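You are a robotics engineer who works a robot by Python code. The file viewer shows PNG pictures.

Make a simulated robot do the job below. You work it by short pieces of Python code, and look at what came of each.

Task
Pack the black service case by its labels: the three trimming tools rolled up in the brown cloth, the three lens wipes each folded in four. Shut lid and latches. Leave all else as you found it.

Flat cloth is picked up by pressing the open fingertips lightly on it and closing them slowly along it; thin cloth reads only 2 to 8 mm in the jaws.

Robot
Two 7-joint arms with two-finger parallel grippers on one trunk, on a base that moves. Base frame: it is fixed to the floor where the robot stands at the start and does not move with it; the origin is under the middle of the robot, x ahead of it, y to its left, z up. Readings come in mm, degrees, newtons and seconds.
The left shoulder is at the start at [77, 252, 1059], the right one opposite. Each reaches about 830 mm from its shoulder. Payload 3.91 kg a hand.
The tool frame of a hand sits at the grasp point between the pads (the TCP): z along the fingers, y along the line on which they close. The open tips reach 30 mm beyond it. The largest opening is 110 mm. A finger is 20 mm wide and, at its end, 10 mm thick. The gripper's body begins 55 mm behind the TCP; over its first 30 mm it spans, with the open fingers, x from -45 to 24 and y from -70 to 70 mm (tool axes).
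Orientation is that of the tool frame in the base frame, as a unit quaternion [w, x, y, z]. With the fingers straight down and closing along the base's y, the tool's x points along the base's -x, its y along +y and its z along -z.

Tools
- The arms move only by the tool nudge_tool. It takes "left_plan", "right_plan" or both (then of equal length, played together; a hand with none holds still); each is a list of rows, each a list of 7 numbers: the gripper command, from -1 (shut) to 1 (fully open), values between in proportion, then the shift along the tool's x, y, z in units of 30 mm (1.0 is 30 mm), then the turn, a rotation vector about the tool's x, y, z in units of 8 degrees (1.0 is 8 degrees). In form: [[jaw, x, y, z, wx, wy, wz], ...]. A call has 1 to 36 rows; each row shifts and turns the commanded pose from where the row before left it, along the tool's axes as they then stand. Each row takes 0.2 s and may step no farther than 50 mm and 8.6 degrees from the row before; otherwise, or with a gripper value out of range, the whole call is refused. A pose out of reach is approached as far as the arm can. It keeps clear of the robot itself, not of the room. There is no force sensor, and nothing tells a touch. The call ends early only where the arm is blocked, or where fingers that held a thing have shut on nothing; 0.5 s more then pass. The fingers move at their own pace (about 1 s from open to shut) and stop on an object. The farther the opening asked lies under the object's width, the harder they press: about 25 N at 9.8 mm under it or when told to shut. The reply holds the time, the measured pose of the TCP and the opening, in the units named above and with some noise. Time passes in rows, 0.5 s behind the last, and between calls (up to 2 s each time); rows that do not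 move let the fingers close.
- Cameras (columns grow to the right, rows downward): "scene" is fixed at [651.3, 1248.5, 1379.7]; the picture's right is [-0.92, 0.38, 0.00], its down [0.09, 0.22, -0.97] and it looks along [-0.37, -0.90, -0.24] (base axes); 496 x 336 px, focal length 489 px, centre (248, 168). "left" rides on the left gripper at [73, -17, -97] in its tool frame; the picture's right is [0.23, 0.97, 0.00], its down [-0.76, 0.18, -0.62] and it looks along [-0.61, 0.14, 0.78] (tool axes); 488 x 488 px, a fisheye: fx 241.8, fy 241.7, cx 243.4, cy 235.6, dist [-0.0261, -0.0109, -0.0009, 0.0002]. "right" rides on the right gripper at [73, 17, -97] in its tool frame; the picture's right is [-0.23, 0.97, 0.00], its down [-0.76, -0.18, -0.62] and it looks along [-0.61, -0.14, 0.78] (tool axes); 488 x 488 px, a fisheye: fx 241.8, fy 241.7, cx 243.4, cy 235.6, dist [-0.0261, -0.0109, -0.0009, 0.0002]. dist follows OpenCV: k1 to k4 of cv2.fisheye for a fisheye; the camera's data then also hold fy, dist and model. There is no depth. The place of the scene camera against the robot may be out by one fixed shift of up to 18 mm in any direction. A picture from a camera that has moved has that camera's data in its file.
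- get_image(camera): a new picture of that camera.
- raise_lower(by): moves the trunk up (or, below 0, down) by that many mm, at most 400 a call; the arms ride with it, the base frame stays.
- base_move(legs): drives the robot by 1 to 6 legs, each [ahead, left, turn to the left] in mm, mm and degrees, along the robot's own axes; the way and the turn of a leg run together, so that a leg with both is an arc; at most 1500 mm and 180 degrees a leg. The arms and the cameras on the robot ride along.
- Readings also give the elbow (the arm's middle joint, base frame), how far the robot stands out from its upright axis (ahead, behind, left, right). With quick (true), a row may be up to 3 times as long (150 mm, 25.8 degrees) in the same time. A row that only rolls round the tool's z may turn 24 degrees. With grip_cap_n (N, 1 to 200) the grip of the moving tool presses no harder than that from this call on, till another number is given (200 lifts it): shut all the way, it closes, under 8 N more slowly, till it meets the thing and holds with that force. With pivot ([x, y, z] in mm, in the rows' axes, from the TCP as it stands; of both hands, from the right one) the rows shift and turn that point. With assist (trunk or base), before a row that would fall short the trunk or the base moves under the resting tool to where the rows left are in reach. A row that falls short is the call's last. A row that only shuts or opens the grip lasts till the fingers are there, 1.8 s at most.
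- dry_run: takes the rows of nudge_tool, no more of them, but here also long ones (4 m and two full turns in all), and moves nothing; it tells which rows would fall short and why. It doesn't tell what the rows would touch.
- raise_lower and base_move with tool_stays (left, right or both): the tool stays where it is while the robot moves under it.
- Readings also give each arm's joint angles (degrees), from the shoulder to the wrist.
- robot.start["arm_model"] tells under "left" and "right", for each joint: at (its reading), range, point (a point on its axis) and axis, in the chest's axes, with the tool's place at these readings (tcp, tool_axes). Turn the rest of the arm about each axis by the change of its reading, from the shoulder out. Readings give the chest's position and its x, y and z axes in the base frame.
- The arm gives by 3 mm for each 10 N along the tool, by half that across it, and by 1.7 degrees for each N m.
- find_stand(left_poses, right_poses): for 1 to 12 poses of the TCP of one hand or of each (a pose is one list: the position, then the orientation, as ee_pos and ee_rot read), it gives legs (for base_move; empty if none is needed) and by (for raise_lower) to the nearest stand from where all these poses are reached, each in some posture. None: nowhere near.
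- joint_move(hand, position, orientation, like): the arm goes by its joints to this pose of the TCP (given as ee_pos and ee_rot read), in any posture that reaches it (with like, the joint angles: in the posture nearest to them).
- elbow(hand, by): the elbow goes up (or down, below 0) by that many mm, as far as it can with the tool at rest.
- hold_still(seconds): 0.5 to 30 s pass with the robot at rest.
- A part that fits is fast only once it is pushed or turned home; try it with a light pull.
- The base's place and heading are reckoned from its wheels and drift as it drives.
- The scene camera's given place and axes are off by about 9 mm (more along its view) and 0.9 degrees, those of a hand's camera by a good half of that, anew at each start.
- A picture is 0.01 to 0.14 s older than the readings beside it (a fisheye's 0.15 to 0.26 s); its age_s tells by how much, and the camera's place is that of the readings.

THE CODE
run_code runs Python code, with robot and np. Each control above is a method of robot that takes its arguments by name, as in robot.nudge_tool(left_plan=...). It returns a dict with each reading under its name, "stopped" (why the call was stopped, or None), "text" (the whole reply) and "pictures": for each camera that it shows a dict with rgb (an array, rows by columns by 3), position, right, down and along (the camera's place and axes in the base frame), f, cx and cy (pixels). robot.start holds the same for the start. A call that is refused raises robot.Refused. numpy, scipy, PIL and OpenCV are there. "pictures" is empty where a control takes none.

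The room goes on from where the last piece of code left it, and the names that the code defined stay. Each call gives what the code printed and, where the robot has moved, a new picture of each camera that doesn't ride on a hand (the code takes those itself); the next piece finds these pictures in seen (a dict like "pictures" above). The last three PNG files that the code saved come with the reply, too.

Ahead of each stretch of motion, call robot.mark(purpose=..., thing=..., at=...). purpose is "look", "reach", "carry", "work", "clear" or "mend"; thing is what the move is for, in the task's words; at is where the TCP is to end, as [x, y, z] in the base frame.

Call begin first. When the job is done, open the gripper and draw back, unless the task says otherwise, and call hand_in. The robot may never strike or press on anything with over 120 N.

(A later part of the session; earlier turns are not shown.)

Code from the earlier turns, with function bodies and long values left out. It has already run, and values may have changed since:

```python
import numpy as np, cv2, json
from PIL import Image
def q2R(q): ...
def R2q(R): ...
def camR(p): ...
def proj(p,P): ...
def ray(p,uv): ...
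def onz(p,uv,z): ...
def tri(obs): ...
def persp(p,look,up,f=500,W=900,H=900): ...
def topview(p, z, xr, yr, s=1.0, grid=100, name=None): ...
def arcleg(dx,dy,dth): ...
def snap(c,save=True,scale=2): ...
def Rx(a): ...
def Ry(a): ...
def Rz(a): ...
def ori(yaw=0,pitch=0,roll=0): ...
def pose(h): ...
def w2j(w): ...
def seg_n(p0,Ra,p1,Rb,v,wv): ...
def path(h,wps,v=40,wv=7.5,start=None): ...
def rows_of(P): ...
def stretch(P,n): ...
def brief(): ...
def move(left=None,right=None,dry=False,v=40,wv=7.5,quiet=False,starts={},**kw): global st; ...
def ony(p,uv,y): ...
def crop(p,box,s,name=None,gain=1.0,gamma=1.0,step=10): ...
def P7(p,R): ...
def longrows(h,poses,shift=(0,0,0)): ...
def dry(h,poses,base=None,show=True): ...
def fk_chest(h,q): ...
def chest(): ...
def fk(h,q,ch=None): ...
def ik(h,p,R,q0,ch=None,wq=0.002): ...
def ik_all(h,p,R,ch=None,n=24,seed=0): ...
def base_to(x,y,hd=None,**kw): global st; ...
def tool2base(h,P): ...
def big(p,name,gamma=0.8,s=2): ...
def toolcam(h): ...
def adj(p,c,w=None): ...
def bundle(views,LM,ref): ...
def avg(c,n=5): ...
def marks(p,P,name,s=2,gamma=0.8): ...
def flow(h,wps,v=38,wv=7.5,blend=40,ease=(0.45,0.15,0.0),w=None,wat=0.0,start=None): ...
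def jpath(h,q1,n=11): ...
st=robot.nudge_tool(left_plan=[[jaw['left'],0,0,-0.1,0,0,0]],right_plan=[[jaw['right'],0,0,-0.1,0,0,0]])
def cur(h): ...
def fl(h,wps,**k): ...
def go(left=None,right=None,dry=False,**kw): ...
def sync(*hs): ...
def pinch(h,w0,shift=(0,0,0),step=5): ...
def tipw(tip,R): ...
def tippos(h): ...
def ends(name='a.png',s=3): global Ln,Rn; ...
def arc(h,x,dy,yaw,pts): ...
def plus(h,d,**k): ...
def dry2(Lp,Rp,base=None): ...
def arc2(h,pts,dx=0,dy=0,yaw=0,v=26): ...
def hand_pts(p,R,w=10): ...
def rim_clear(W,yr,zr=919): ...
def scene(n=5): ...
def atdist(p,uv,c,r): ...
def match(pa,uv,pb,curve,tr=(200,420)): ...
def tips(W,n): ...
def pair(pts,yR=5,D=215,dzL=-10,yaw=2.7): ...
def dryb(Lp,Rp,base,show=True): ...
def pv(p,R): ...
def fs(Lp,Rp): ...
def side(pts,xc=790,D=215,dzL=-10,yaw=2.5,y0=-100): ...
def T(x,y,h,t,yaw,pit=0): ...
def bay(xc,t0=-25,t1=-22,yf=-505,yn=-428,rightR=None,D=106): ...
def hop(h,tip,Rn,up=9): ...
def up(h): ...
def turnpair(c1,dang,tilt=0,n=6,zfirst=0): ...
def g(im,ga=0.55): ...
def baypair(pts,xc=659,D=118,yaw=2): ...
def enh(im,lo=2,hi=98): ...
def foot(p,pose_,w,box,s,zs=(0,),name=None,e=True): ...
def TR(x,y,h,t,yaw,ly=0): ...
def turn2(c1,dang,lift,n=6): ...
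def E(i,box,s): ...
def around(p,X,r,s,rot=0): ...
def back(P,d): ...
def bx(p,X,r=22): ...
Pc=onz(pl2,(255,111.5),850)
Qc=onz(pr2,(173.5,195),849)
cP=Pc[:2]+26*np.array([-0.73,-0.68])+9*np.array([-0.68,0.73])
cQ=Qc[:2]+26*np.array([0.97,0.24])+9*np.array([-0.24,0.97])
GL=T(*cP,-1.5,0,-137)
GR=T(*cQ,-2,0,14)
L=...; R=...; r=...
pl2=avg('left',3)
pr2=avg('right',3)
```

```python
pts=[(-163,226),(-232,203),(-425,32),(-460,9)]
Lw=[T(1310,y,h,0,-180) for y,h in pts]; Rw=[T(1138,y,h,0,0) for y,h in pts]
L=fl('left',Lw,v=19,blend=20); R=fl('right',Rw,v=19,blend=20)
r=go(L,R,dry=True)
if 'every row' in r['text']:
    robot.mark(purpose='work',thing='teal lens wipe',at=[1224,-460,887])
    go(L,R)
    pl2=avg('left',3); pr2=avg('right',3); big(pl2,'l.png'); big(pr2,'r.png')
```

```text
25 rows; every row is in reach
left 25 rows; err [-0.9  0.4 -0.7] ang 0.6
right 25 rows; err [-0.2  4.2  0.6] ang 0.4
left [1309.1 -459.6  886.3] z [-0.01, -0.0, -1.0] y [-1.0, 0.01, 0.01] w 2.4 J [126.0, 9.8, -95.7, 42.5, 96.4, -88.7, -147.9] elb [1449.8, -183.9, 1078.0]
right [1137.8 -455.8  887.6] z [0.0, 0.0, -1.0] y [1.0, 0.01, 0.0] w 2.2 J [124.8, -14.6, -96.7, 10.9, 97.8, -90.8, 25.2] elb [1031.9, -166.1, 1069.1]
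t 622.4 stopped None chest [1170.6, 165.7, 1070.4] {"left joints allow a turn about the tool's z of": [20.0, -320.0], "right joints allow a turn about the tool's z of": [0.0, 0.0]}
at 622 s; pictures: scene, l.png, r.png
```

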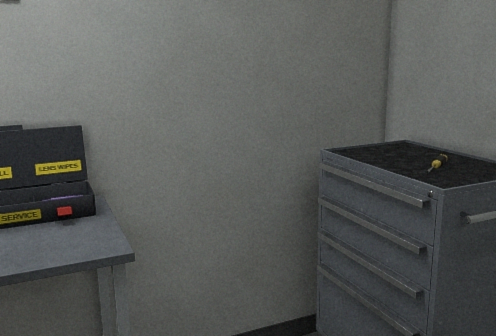

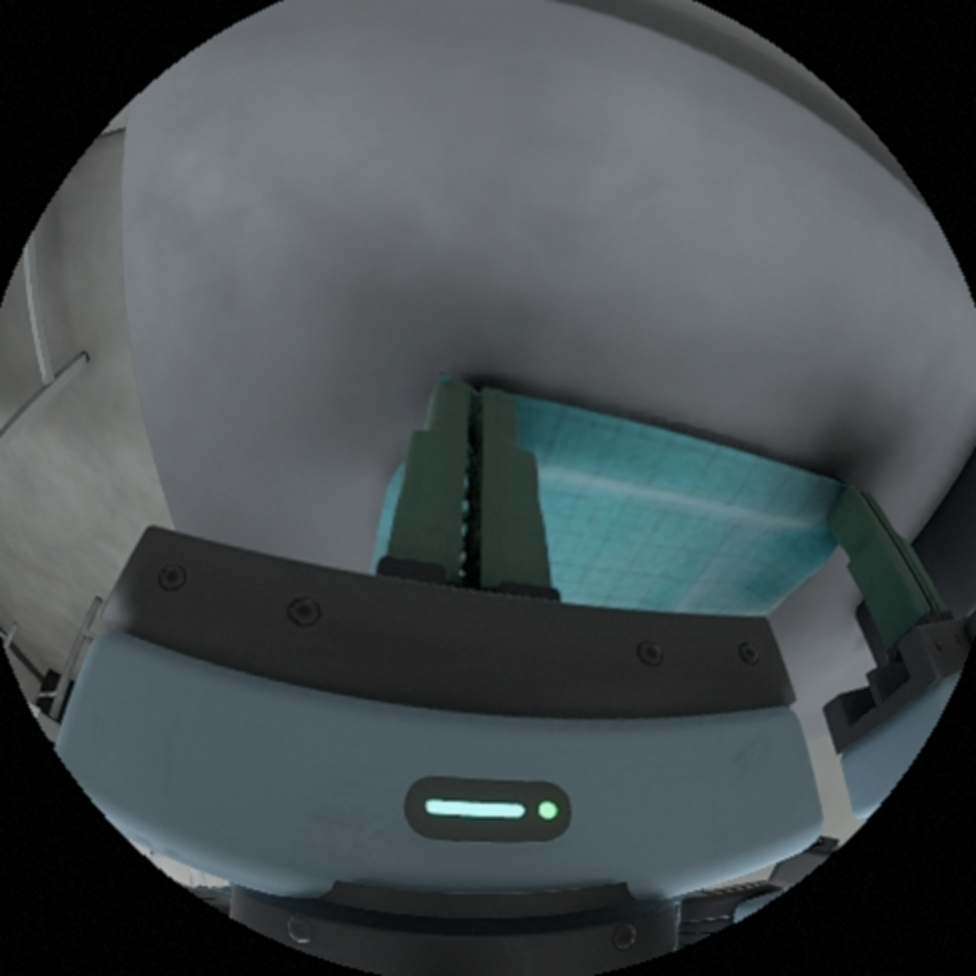

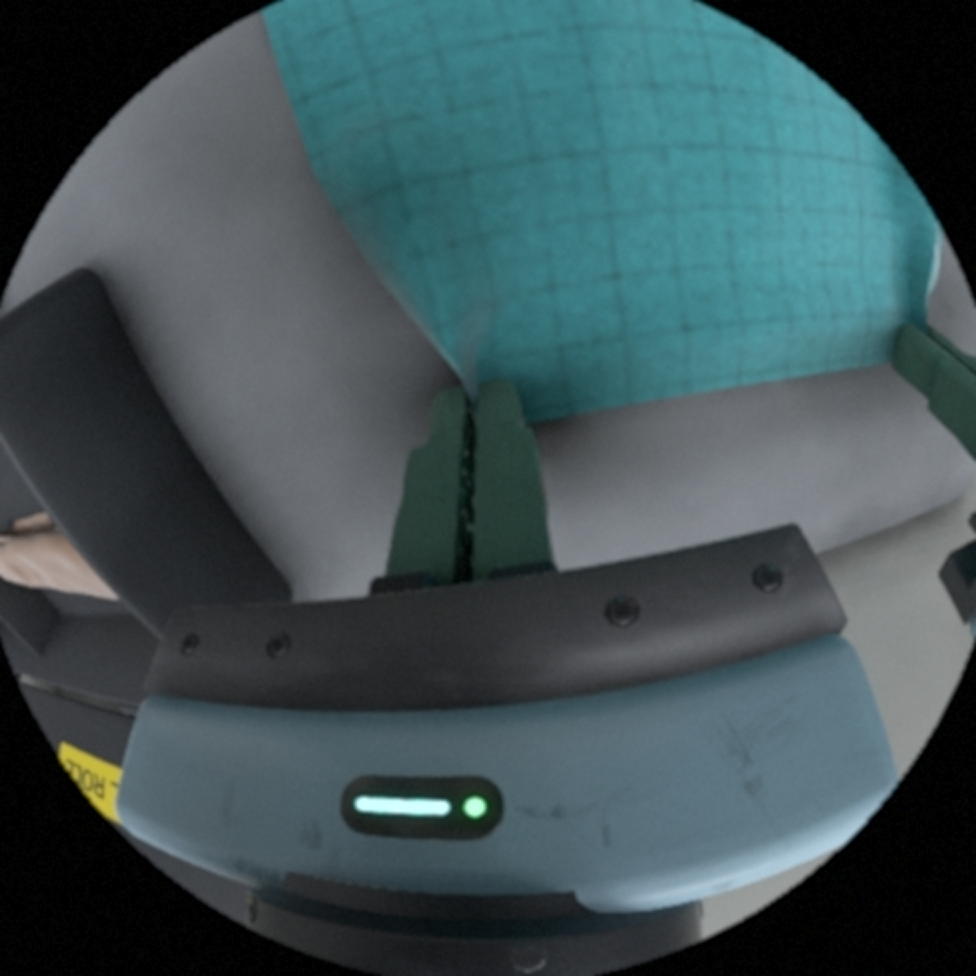

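```python
robot.mark(purpose='clear',thing='teal lens wipe',at=[1222,-345,990])
L=[dict(w=36,n=2)]+fl('left',[T(1314,-452,48,-1,-174),T(1330,-345,112,-3,-90)],v=30,wv=8,blend=30,w=36)
R=[dict(w=36,n=2)]+fl('right',[T(1130,-452,20,-1,0),T(1126,-445,52,-2,8),T(1112,-345,112,-3,90)],v=30,wv=8,blend=30,w=36)
r=go(L,R,dry=True)
if 'every row' in r['text']:
    go(L,R)
    pl2=avg('left',6); pr2=avg('right',6); big(pl2,'l.png'); big(pr2,'r.png')
    a=topview(pl2,850,(1070,1370),(-500,-180),2.2,20); b=topview(pr2,850,(1070,1370),(-500,-180),2.2,20)
    Image.fromarray(np.hstack([enh(a),enh(b)])).save('a.png')
```

```text
17 rows; every row is in reach
left 17 rows; err [1.  0.4 0. ] ang 0.1
right 17 rows; err [-0.3  1.9  1. ] ang 0.3
left [1331. -343.  990.] z [0.0, -0.05, -1.0] y [0.0, -1.0, 0.05] w 36.5 J [141.9, 30.8, -98.1, 87.3, 104.0, -91.1, -34.4] elb [1568.1, -136.0, 1156.0]
right [1111.7 -341.5  991. ] z [0.0, -0.05, -1.0] y [0.0, 1.0, -0.05] w 36.3 J [133.4, 16.6, -85.1, 79.5, 96.2, -98.2, -26.1] elb [852.0, -172.9, 1124.0]
t 626.8 stopped None chest [1170.6, 165.6, 1070.2] {"left joints allow a turn about the tool's z of": [140.0, -220.0], "right joints allow a turn about the tool's z of": [200.0, -140.0]}
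at 627 s; pictures: scene, l.png, r.png, a.png
```

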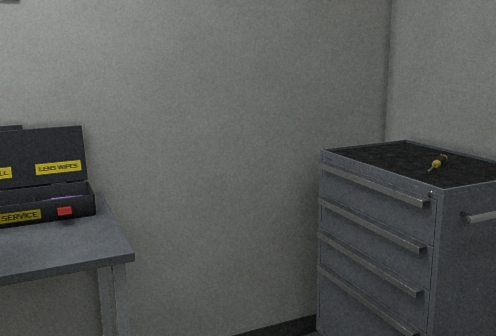

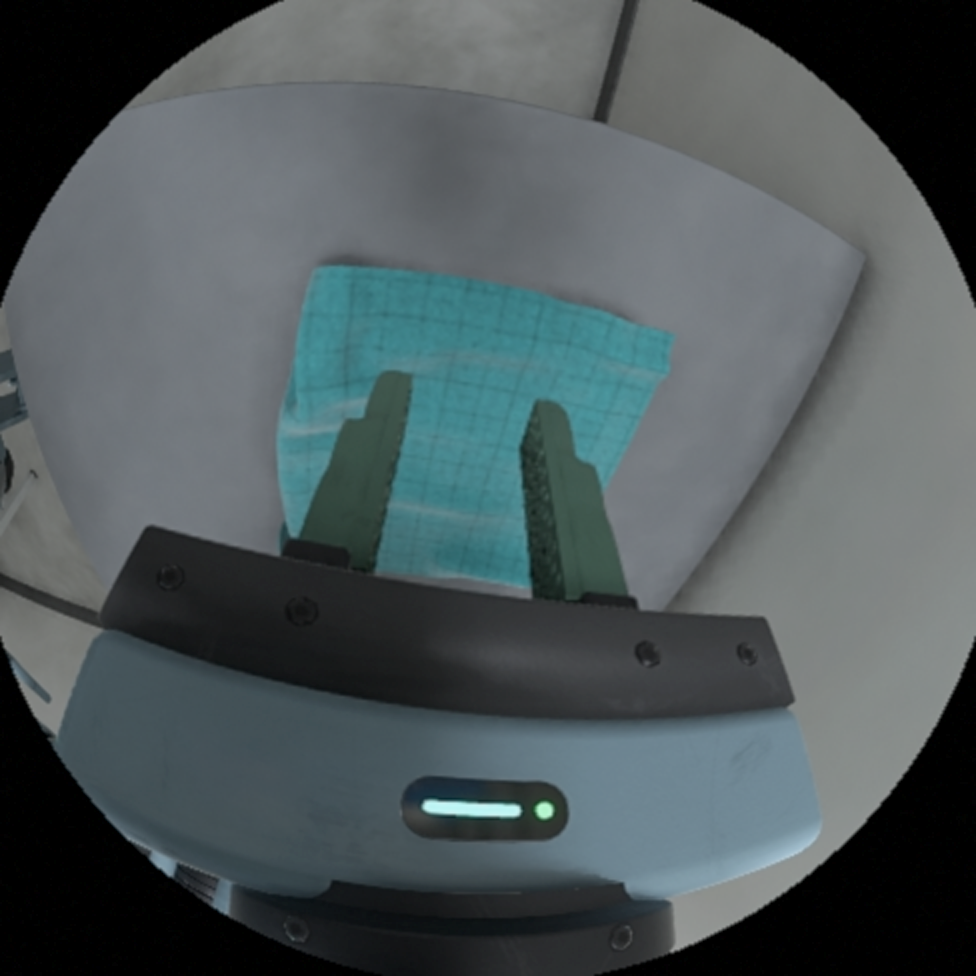

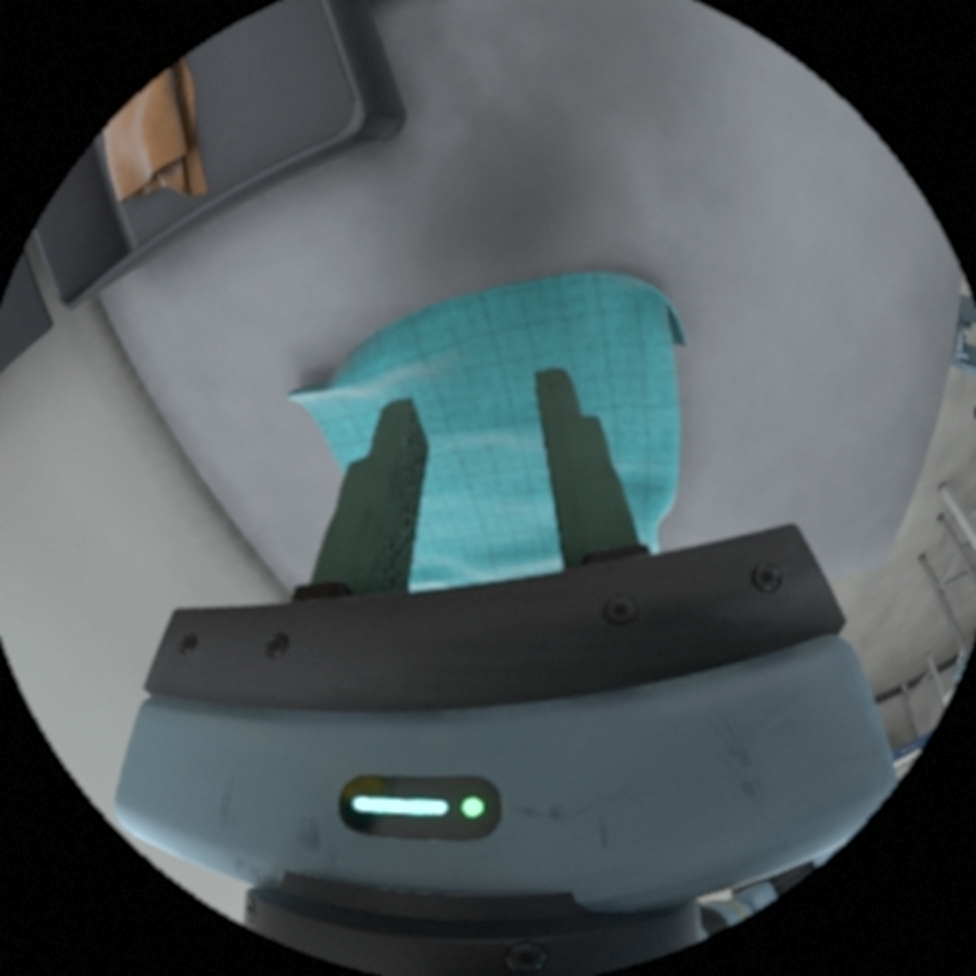

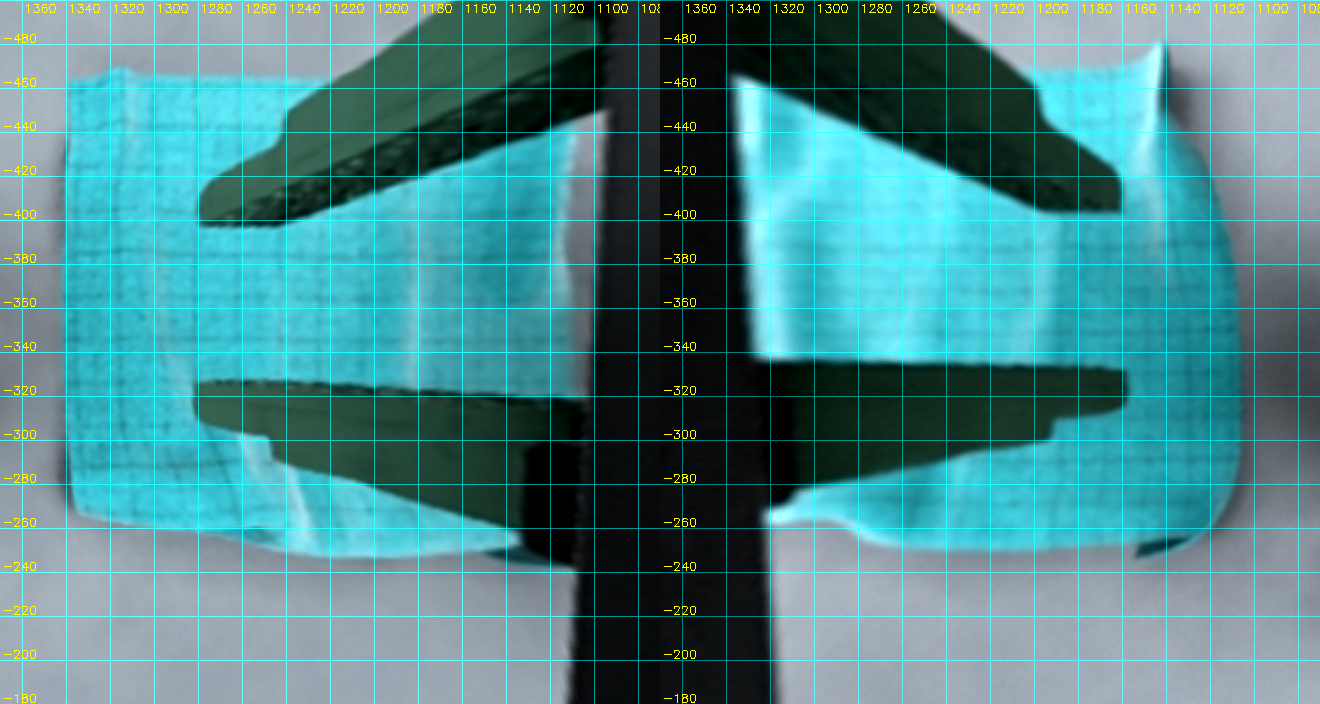

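```python
def lines(p,xr,yr,z=850):
    t=topview(p,z,xr,yr,5,0).astype(float)[...,1].mean(1); from scipy.ndimage import gaussian_filter1d as gf
    d=gf(t,3)-gf(t,20); ys=yr[0]+np.arange(len(t))/5
    return [round(ys[i],1) for i in range(5,len(t)-5) if d[i]==d[max(0,i-30):i+30].min() and d[i]<-0.8], ys[np.argmax(np.abs(np.gradient(gf(topview(p,z,xr,yr,5,0).astype(float)[...,0].mean(1),3)))[:150])]
print('L',lines(pl2,(1322,1336),(-480,-270))); print('R',lines(pr2,(1112,1135),(-480,-270)),lines(pr2,(1168,1185),(-485,-420)))
a=topview(pl2,850,(1260,1360),(-480,-240),4,0); b=topview(pr2,850,(1090,1190),(-480,-240),4,0)
Image.fromarray(np.hstack([enh(a,20,99.5),enh(b,10,99.5)])).save('a.png')
```

```text
L ([np.float64(-468.2), np.float64(-441.6), np.float64(-424.6), np.float64(-414.4), np.float64(-404.6), np.float64(-393.6), np.float64(-385.0), np.float64(-375.0), np.float64(-365.4), np.float64(-345.8), np.float64(-334.8), np.float64(-326.0), np.float64(-314.8), np.float64(-306.4), np.float64(-296.0), np.float64(-288.0)], np.float64(-464.4))
R ([np.float64(-460.0), np.float64(-430.8), np.float64(-411.0), np.float64(-389.8), np.float64(-369.4), np.float64(-359.2), np.float64(-350.0), np.float64(-340.8), np.float64(-330.8), np.float64(-321.0), np.float64(-311.2), np.float64(-300.8), np.float64(-291.6), np.float64(-272.0)], np.float64(-468.0)) ([np.float64(-472.2), np.float64(-454.8), np.float64(-444.6), np.float64(-427.0)], np.float64(-467.8))
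at 627 s; pictures: a.png
```

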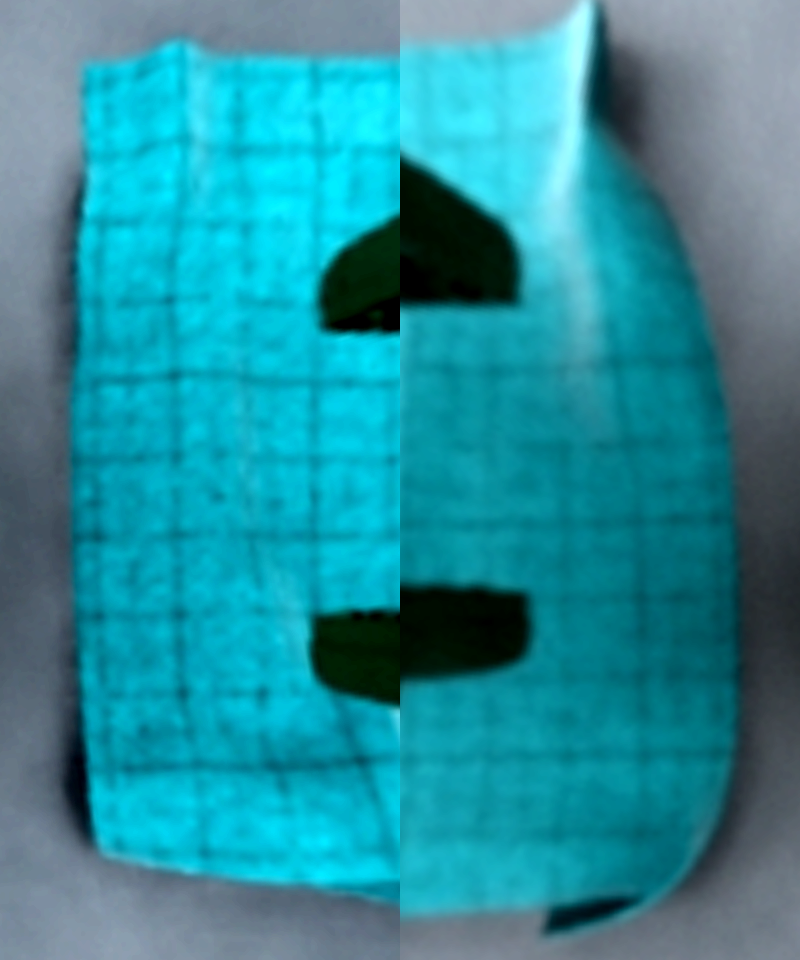

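```python
robot.mark(purpose='reach',thing='teal lens wipe',at=[1224,-353,877])
L=fl('left',[T(1329.5,-351.5,25,0,-90),T(1329.5,-351.5,-1.2,0,-90)],v=24,blend=10); R=fl('right',[T(1119,-357,25,0,90),T(1119,-357,-2.5,0,90)],v=24,blend=10)
go(L,R,quiet=True)
a=avg('left',2); b=avg('right',2); print(pose('left')[0],pose('right')[0])
go(pinch('left',36,step=4.5),pinch('right',36,step=4.5))
a2=avg('left',2); b2=avg('right',2)
bx_=(130,110,350,270)
Image.fromarray(np.vstack([np.hstack([crop(a,bx_,3),crop(b,bx_,3)]),np.hstack([crop(a2,bx_,3),crop(b2,bx_,3)])])).save('a.png')
if st['left_width']>1 and st['right_width']>1:
    W=side([(-360,60,0),(-400,135,0)],xc=1224,D=213,dzL=0,yaw=1,y0=-353)
    L=fl('left',W['left'],v=20,blend=30); R=fl('right',W['right'],v=20,blend=30)
    robot.mark(purpose='work',thing='teal lens wipe',at=[1224,-400,1013])
    go(L,R)
    a=avg('left',2); b=avg('right',2); a=avg('left',3); b=avg('right',3)
    Image.fromarray(np.hstack([enh(crop(a,(180,110,300,230),5),0.5,99.5),enh(crop(b,(180,110,300,230),5),0.5,99.5)])).save('b.png')
```

```text
left 8 rows; err [0.8 0.4 2.5] ang 0.4
right 8 rows; err [0.  2.2 3.6] ang 0.4
[1330.3 -351.1  879.3] [1119.  -354.8  879.1]
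left 10 rows; err [0.4 0.5 2.4] ang 0.2
right 10 rows; err [-0.1  1.9  3.5] ang 0.3
left [1329.9 -351.   879.2] z [0.0, -0.0, -1.0] y [-0.0, -1.0, 0.0] w 2.4 J [132.2, 29.6, -103.1, 86.2, 99.0, -82.5, -35.0] elb [1562.1, -151.1, 1105.0]
right [1118.9 -355.1  879. ] z [0.0, -0.0, -1.0] y [0.0, 1.0, -0.0] w 2.4 J [124.2, 14.7, -91.1, 75.9, 91.7, -89.6, -28.8] elb [864.0, -181.0, 1068.9]
t 632.7 stopped None chest [1170.7, 166.3, 1070.3] {"left joints allow a turn about the tool's z of": [130.0, -210.0], "right joints allow a turn about the tool's z of": [200.0, -140.0]}
left 10 rows; err [0.8 0.7 0.4] ang 0.4
right 10 rows; err [-0.   2.2  1.4] ang 0.3
left [1332.1 -397.4 1013.4] z [-0.0, -0.0, -1.0] y [0.02, -1.0, 0.0] w 2.4 J [141.4, 21.8, -97.9, 65.2, 106.3, -96.5, -45.9] elb [1518.8, -154.8, 1159.1]
right [1118.3 -399.7 1014.4] z [-0.0, 0.0, -1.0] y [-0.01, 1.0, 0.0] w 2.4 J [135.6, 5.6, -86.2, 52.2, 97.3, -102.1, -42.9] elb [916.9, -177.0, 1137.0]
t 635.0 stopped None chest [1170.6, 165.5, 1069.8] {"left joints allow a turn about the tool's z of": [120.0, -230.0], "right joints allow a turn about the tool's z of": [220.0, -130.0]}
at 637 s; pictures: scene, a.png, b.png
```

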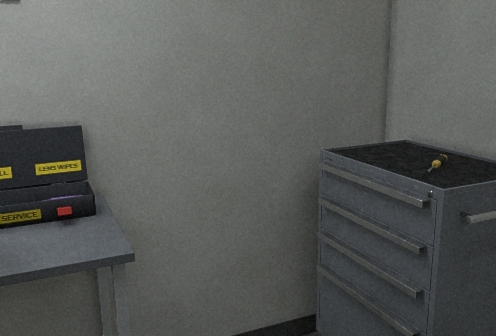

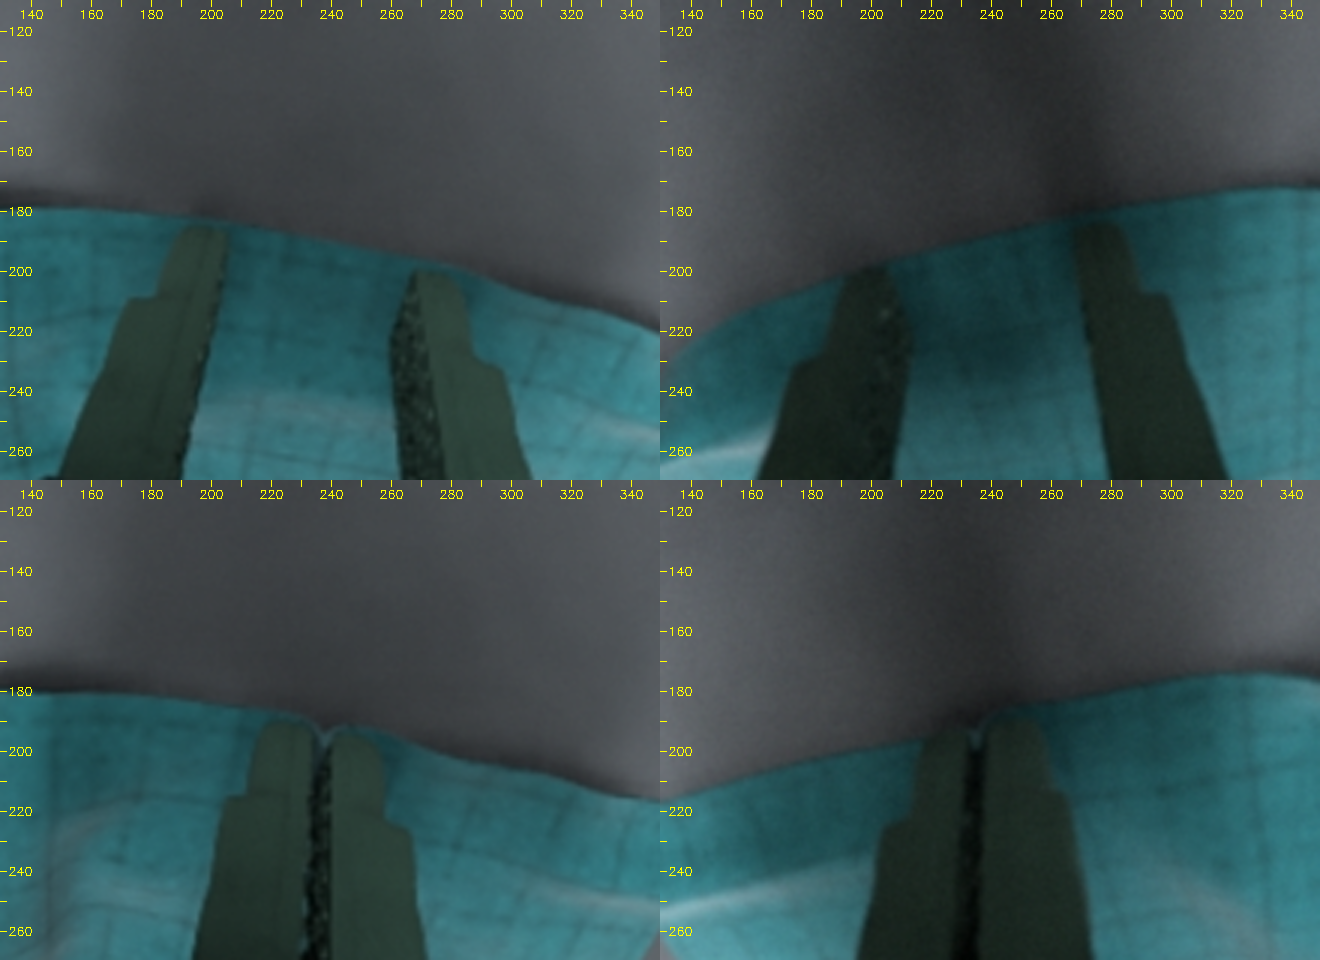

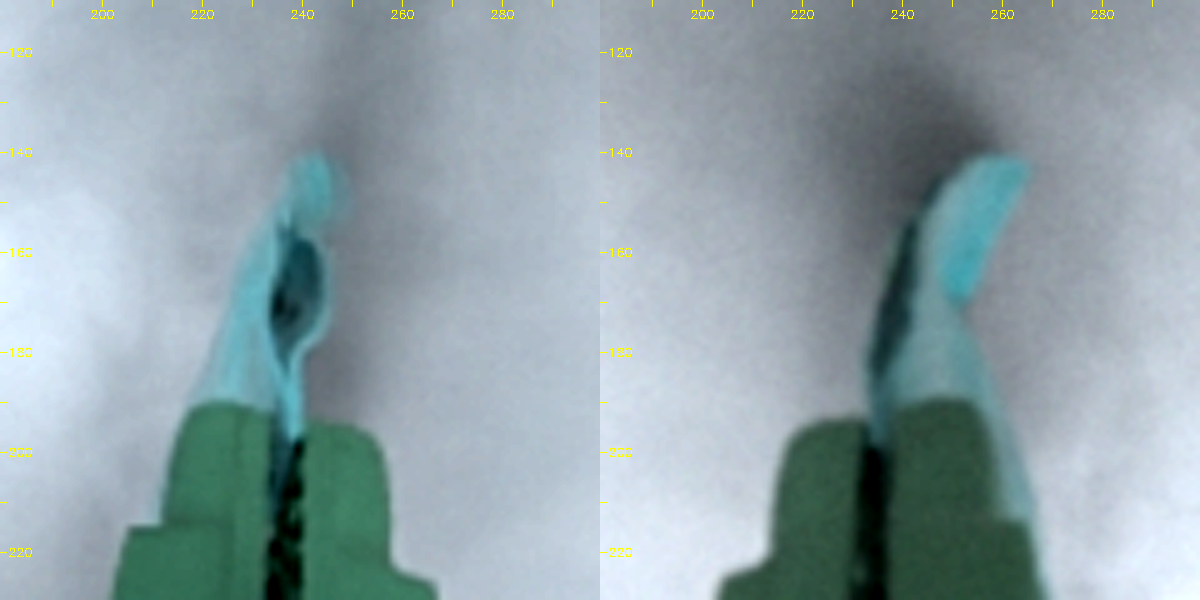

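```python
W=side([(-398,112,-1),(-350,95,-4),(-285,60,-13),(-225,22,-26),(-190,9,-32)],xc=1224,D=213,dzL=0,yaw=1,y0=-353)
W['right']=[(p-[0,1.5,1],R_) for p,R_ in W['right']]
L=fl('left',W['left'],v=15,blend=20); R=fl('right',W['right'],v=15,blend=20)
r=go(L,R,dry=True)
if 'every row' in r['text']:
    robot.mark(purpose='work',thing='teal lens wipe',at=[1221,-175,882])
    go(L,R)
    pl2=avg('left',6); pr2=avg('right',6)
    Image.fromarray(np.hstack([enh(crop(pl2,(225,160,355,310),5),0.5,99.5),enh(crop(pr2,(115,160,245,310),5),0.5,99.5)])).save('a.png')
    a=topview(pl2,851,(1070,1370),(-340,-160),4,20); b=topview(pr2,851,(1070,1370),(-340,-160),4,20)
    Image.fromarray(np.vstack([enh(a),enh(b)])).save('b.png')
```

```text
21 rows; left hand would fall short: row 18, 19 (row 18: joint 4 at its end (1 is at the shoulder); short by 4.0 mm and 1.0 degrees; the last pose is in reach with the trunk moved by 50.0 mm; with assist the robot looks for a place from which the rows are in reach)
at 637 s; pictures: scene
```

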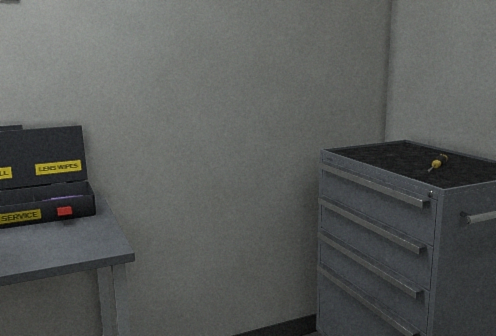

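```python
W=side([(-400,112,-1),(-358,95,-4),(-297,60,-13),(-240,22,-26),(-206,9,-31)],xc=1224,D=213,dzL=0,yaw=1,y0=-353)
W['right']=[(p-[0,1.5,1],R_) for p,R_ in W['right']]
L=fl('left',W['left'],v=15,blend=20); R=fl('right',W['right'],v=15,blend=20)
r=go(L,R,dry=True)
if 'every row' in r['text']:
    robot.mark(purpose='work',thing='teal lens wipe',at=[1221,-190,882])
    go(L,R)
    pl2=avg('left',6); pr2=avg('right',6)
    Image.fromarray(np.hstack([enh(crop(pl2,(225,160,355,310),5),0.5,99.5),enh(crop(pr2,(115,160,245,310),5),0.5,99.5)])).save('a.png')
    a=topview(pl2,851,(1070,1370),(-350,-170),4,20); b=topview(pr2,851,(1070,1370),(-350,-170),4,20)
    Image.fromarray(np.vstack([enh(a),enh(b)])).save('b.png')
```

```text
20 rows; every row is in reach
left 20 rows; err [ 0.4 -0.2  0.2] ang 0.1
right 20 rows; err [-0.6  1.5  1. ] ang 0.3
left [1328.  -188.9  882.9] z [0.01, -0.51, -0.86] y [0.02, -0.86, 0.51] w 2.4 J [138.2, 42.1, -109.4, 143.4, 59.4, -82.6, 16.2] elb [1625.1, -109.0, 1123.0]
right [1114.1 -192.4  882.7] z [0.01, -0.51, -0.86] y [-0.02, 0.86, -0.51] w 2.4 J [128.7, 23.2, -98.6, 133.0, 61.1, -91.8, 19.9] elb [815.1, -167.9, 1090.9]
t 640.7 stopped None chest [1170.5, 165.8, 1070.8] {"left joints allow a turn about the tool's z of": [200.0, -180.0], "right joints allow a turn about the tool's z of": [170.0, -210.0]}
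at 641 s; pictures: scene, a.png, b.png
```

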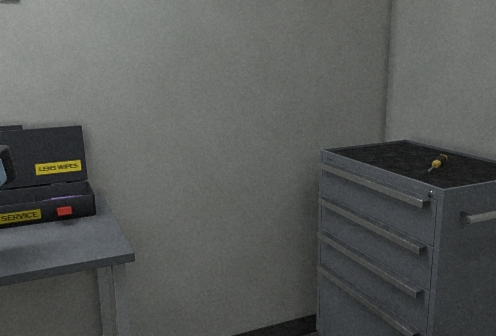

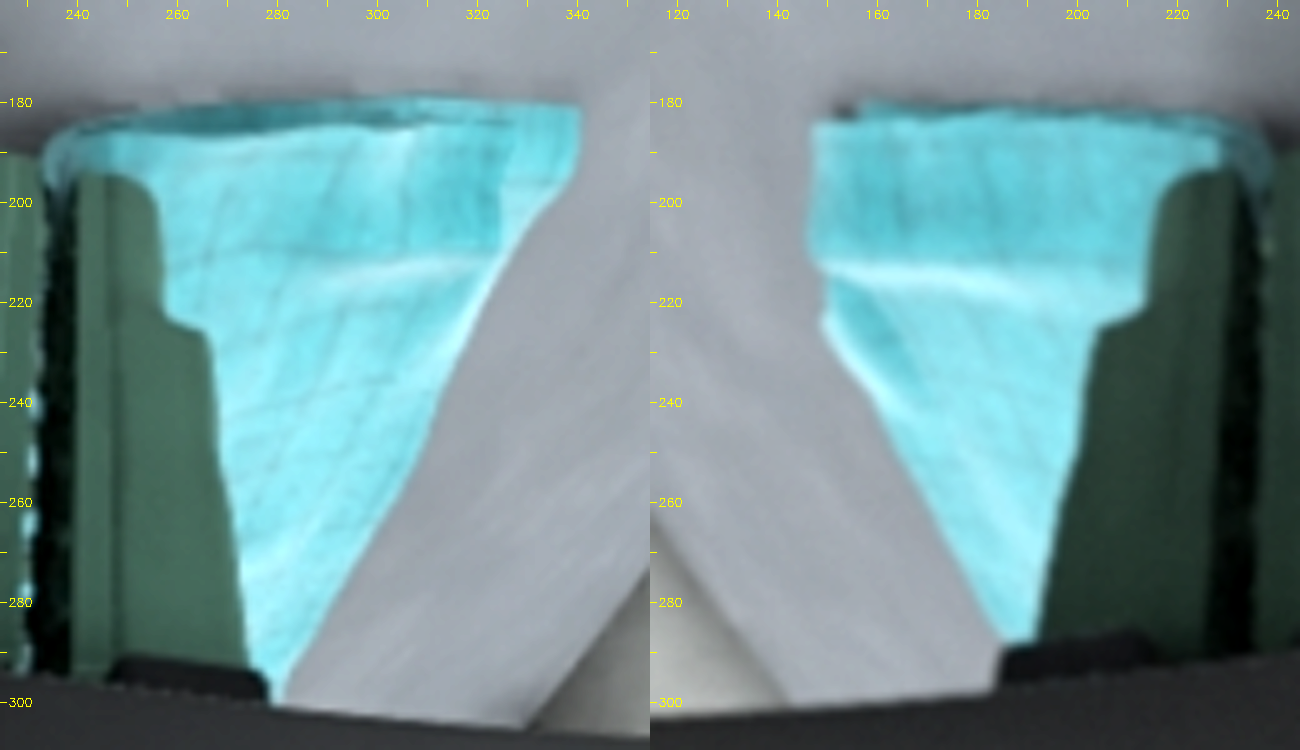

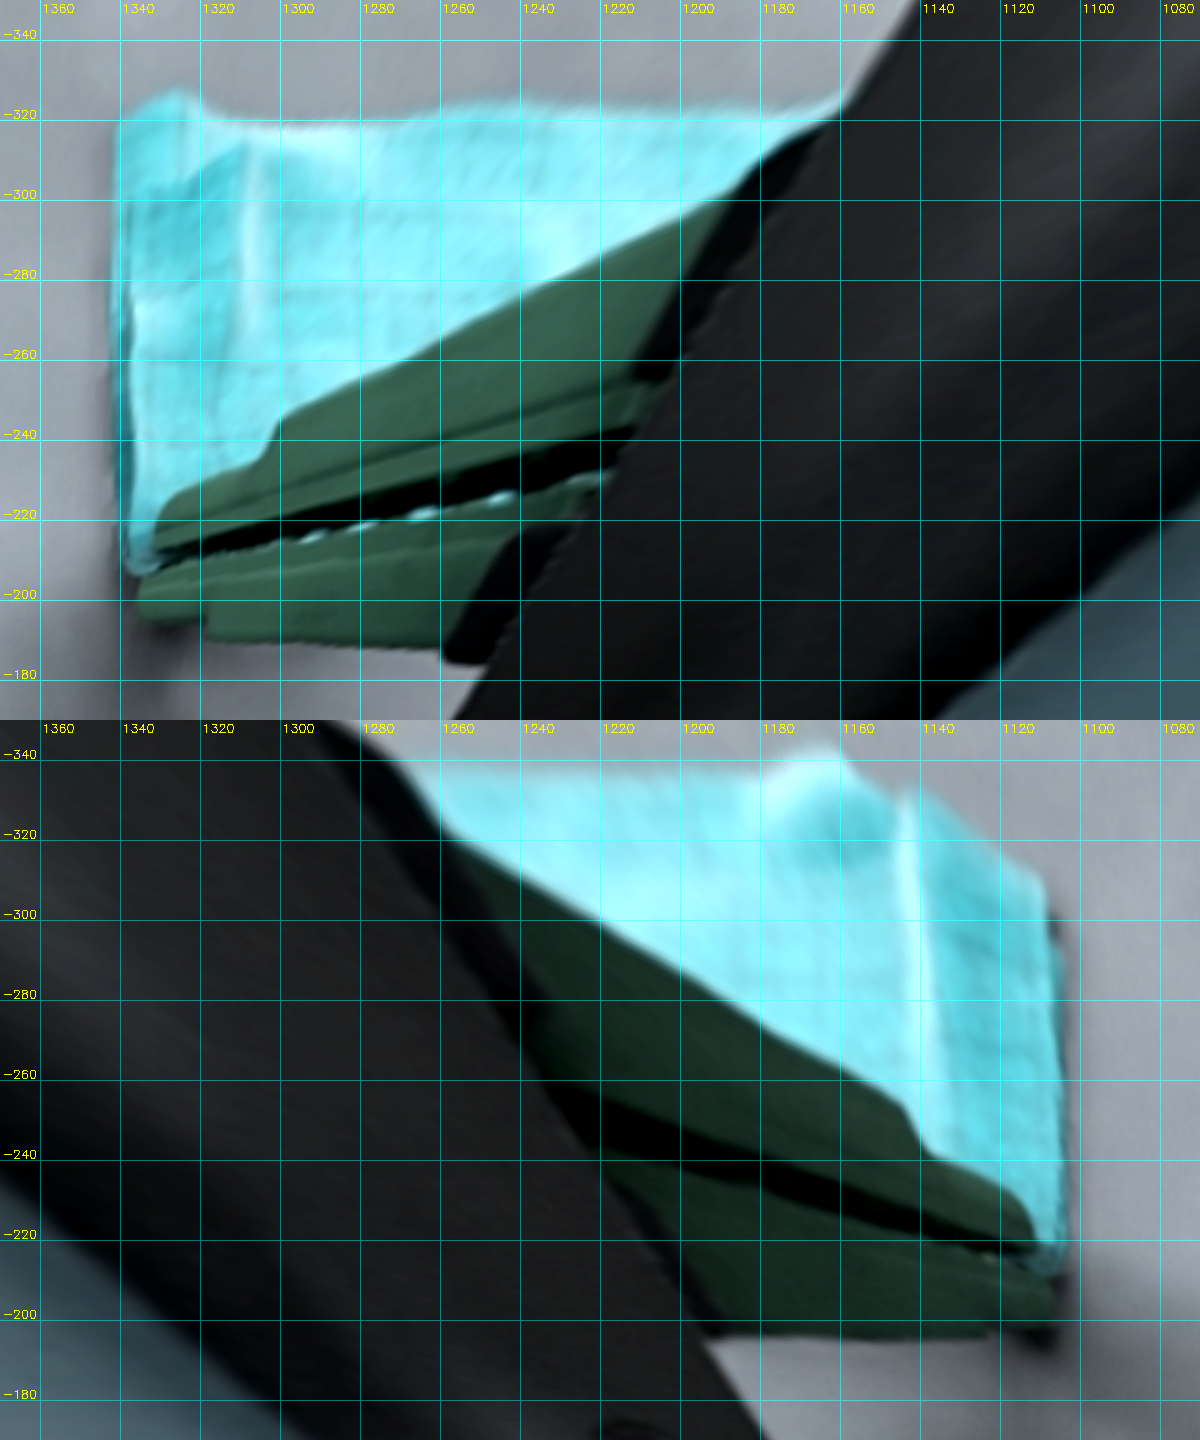

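```python
robot.mark(purpose='clear',thing='teal lens wipe',at=[1221,-175,920])
W=side([(-191,16,-28),(-182,52,-16)],xc=1224,D=213,dzL=0,yaw=1,y0=-353)
Lw=W['left']+[T(1295,-315,80,-5,-135),T(1223,-328,52,0,-179)]
Rw=W['right']+[T(1150,-192,75,-8,45),T(1222,-206,52,0,1)]
L=[dict(w=15,n=2)]+fl('left',Lw,v=26,wv=8,blend=25,w=36,wat=0.45); R=[dict(w=15,n=2)]+fl('right',Rw,v=26,wv=8,blend=25,w=38,wat=0.45)
r=go(L,R,dry=True)
if 'every row' in r['text']:
    go(L,R)
    pl2=avg('left',6); pr2=avg('right',6); big(pl2,'l.png'); big(pr2,'r.png')
    a=topview(pl2,851,(1070,1370),(-355,-175),4,20); b=topview(pr2,851,(1070,1370),(-355,-175),4,20)
    Image.fromarray(np.vstack([enh(a),enh(b)])).save('b.png')
```

```text
18 rows; every row is in reach
left 18 rows; err [1.  0.2 1. ] ang 0.2
right 18 rows; err [-0.1  2.2  0.8] ang 0.3
left [1224.  -327.8  931. ] z [-0.0, -0.0, -1.0] y [-1.0, -0.02, 0.0] w 36.5 J [134.3, 16.8, -96.7, 82.9, 101.6, -88.2, -113.6] elb [1491.1, -171.8, 1124.0]
right [1221.9 -203.8  930.8] z [-0.0, -0.0, -1.0] y [1.0, 0.02, -0.0] w 38.4 J [129.6, 5.8, -87.1, 97.1, 97.4, -92.9, 90.6] elb [915.0, -183.3, 1103.0]
t 644.8 stopped None chest [1170.6, 165.7, 1070.2] {"left joints allow a turn about the tool's z of": [60.0, -310.0], "right joints allow a turn about the tool's z of": [80.0, -260.0]}
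at 645 s; pictures: scene, l.png, r.png, b.png
```

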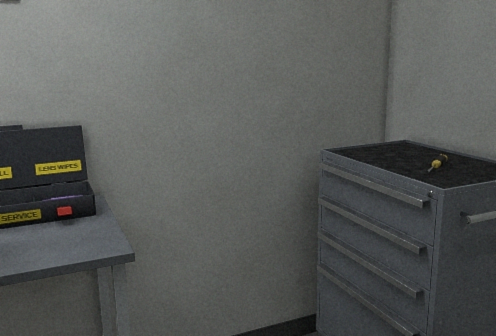

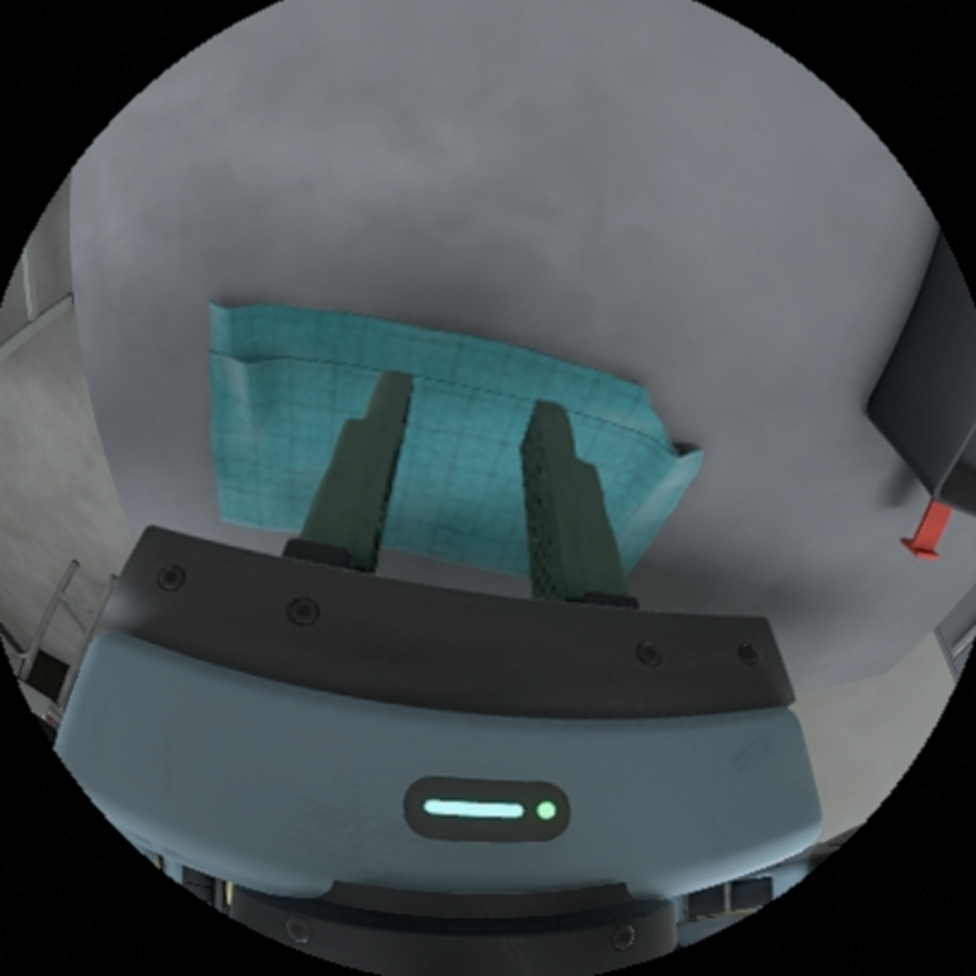

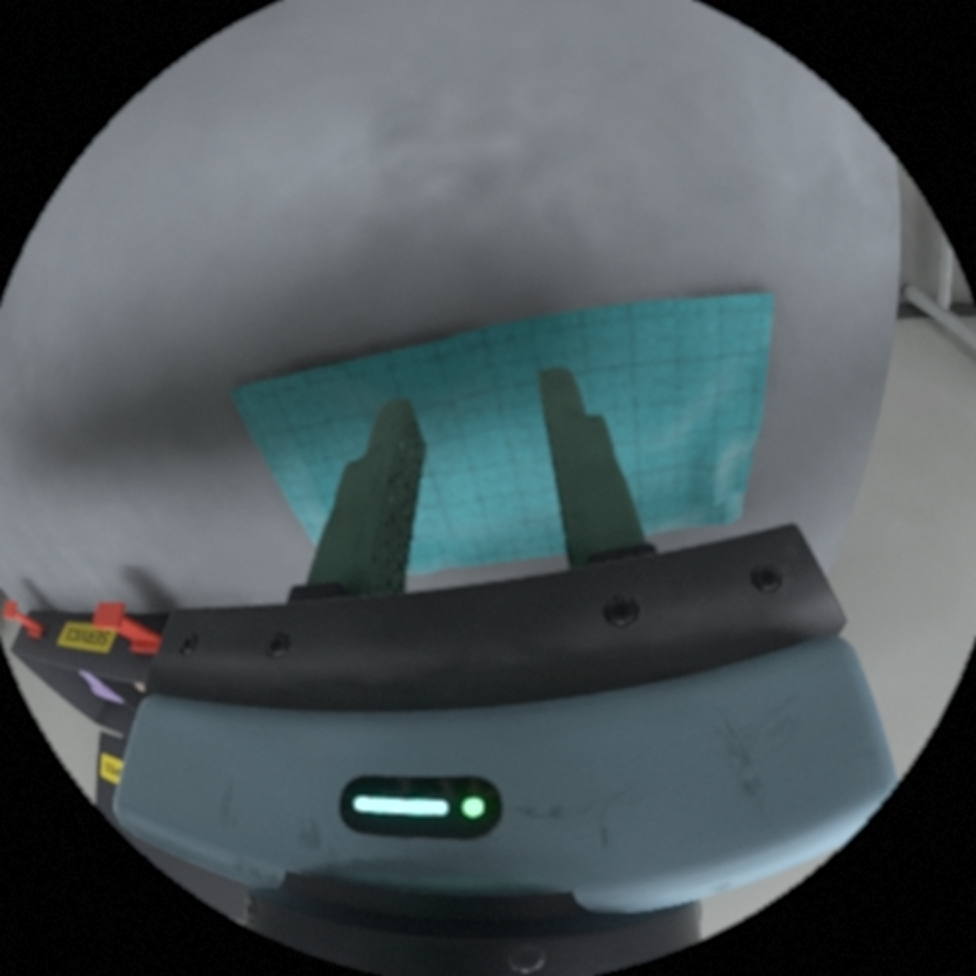

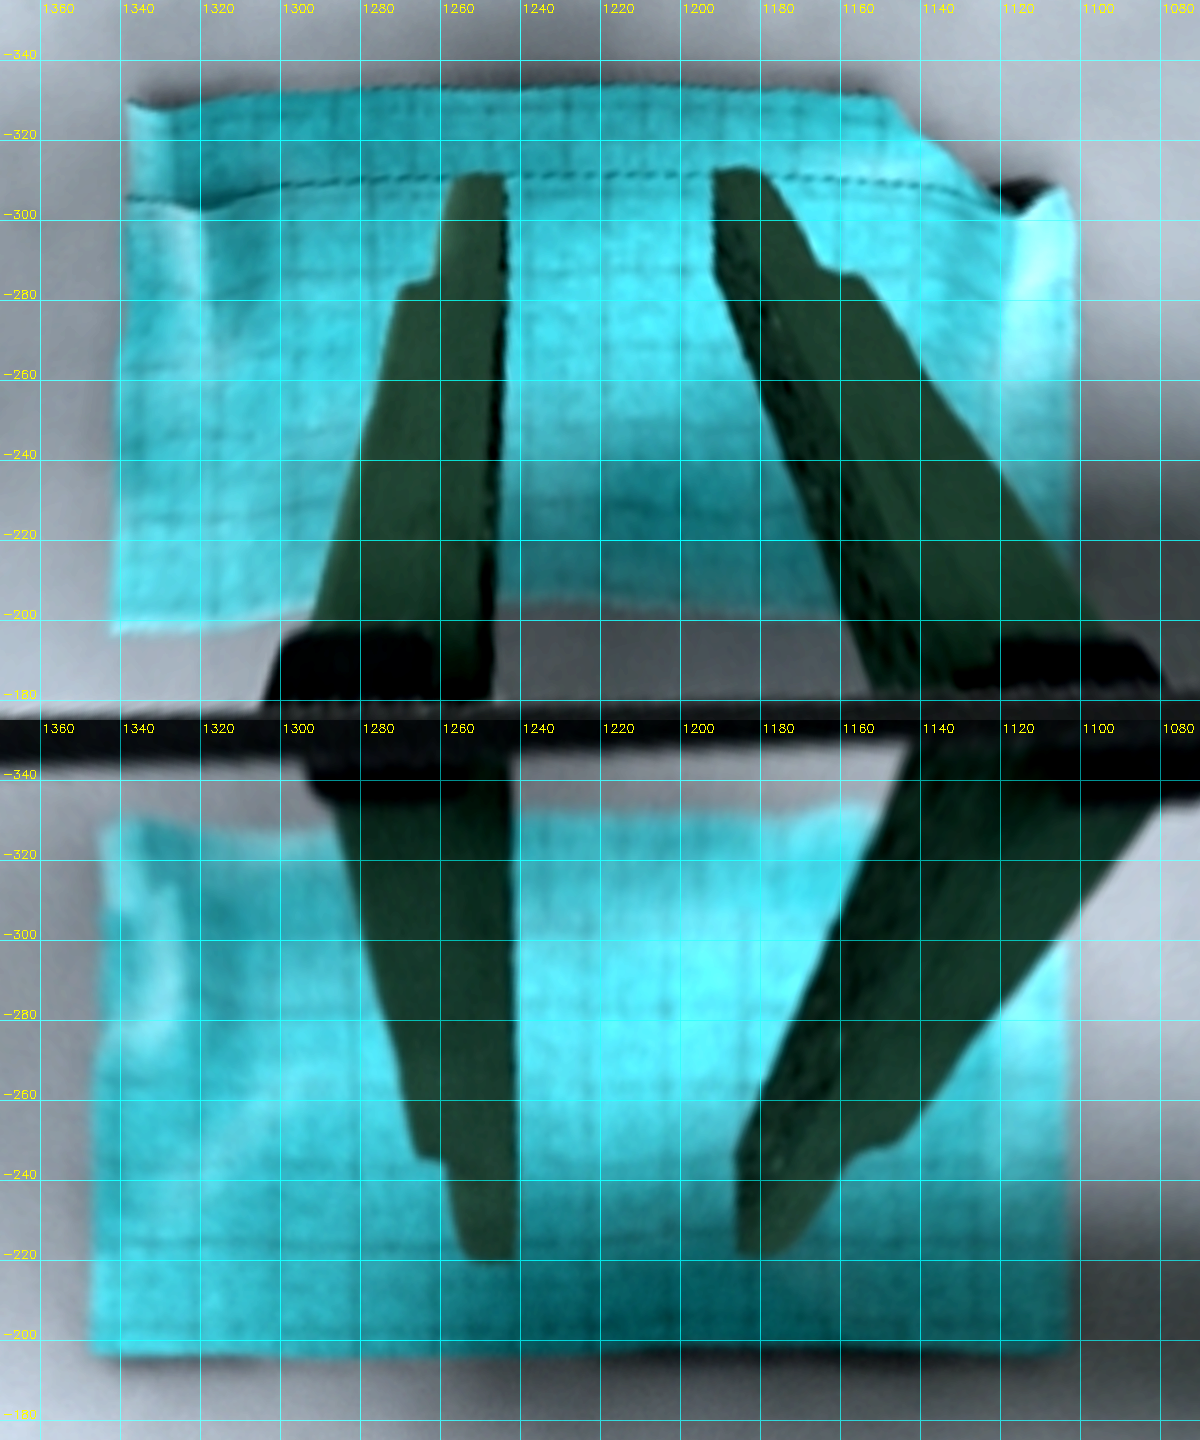

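```python
PL=T(1225,-324.5,-1.3,0,-179.5); PR=T(1228,-212.5,-2.2,0,0)
L=fl('left',[T(1225,-325,18,0,-179.5),PL],v=18,blend=8,w=35); R=fl('right',[T(1228,-212.5,18,0,0),PR],v=18,blend=8,w=38)
robot.mark(purpose='reach',thing='teal lens wipe',at=[1226,-268,877])
go(L,R,quiet=True)
a=avg('left',2); b=avg('right',2)
bx_=(130,130,350,290)
Image.fromarray(np.hstack([enh(crop(a,bx_,3)),enh(crop(b,bx_,3))])).save('a.png')
go(pinch('left',35,step=4.4),pinch('right',38,step=4.75))
if st['left_width']>1 and st['right_width']>1:
    robot.mark(purpose='work',thing='teal lens wipe',at=[1226,-268,945])
    go(fl('left',[T(1226,-325.5,68,0,-179.5)],v=12),fl('right',[T(1227,-212.5,67,0,0)],v=12))
pl2=avg('left',4); pr2=avg('right',4); big(pl2,'l.png'); big(pr2,'r.png')
```

```text
left 6 rows; err [0.  0.6 2.3] ang 0.4
right 6 rows; err [0.  2.4 4.7] ang 0.4
left 10 rows; err [0.1 0.6 2.4] ang 0.6
right 10 rows; err [0.  2.3 4.8] ang 0.2
left [1225.1 -323.9  879.1] z [-0.0, -0.01, -1.0] y [-1.0, -0.01, 0.0] w 2.2 J [130.3, 17.5, -99.4, 85.3, 97.8, -83.3, -112.5] elb [1495.2, -175.0, 1097.9]
right [1228.  -210.2  880.6] z [-0.0, -0.0, -1.0] y [1.0, -0.0, 0.0] w 3.5 J [124.8, 4.9, -90.5, 95.8, 92.3, -89.5, 91.1] elb [920.1, -185.8, 1072.1]
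t 655.7 stopped None chest [1170.5, 166.2, 1069.6] {"left joints allow a turn about the tool's z of": [60.0, -290.0], "right joints allow a turn about the tool's z of": [80.0, -260.0]}
left 9 rows; err [ 1.4 -0.1  0.8] ang 0.3
right 9 rows; err [-0.7  1.8  0.7] ang 0.3
left [1227.4 -325.6  946.8] z [0.0, -0.0, -1.0] y [-1.0, -0.01, 0.0] w 2.2 J [135.9, 17.3, -96.2, 83.1, 103.1, -89.5, -114.2] elb [1493.0, -168.9, 1133.0]
right [1226.3 -210.7  945.7] z [-0.0, 0.0, -1.0] y [1.0, -0.0, -0.0] w 3.5 J [130.4, 4.8, -85.7, 94.3, 98.4, -94.5, 90.4] elb [921.1, -181.9, 1108.1]
t 657.6 stopped None chest [1170.4, 165.5, 1070.4] {"left joints allow a turn about the tool's z of": [50.0, -300.0], "right joints allow a turn about the tool's z of": [80.0, -260.0]}
at 658 s; pictures: scene, a.png, l.png, r.png
```

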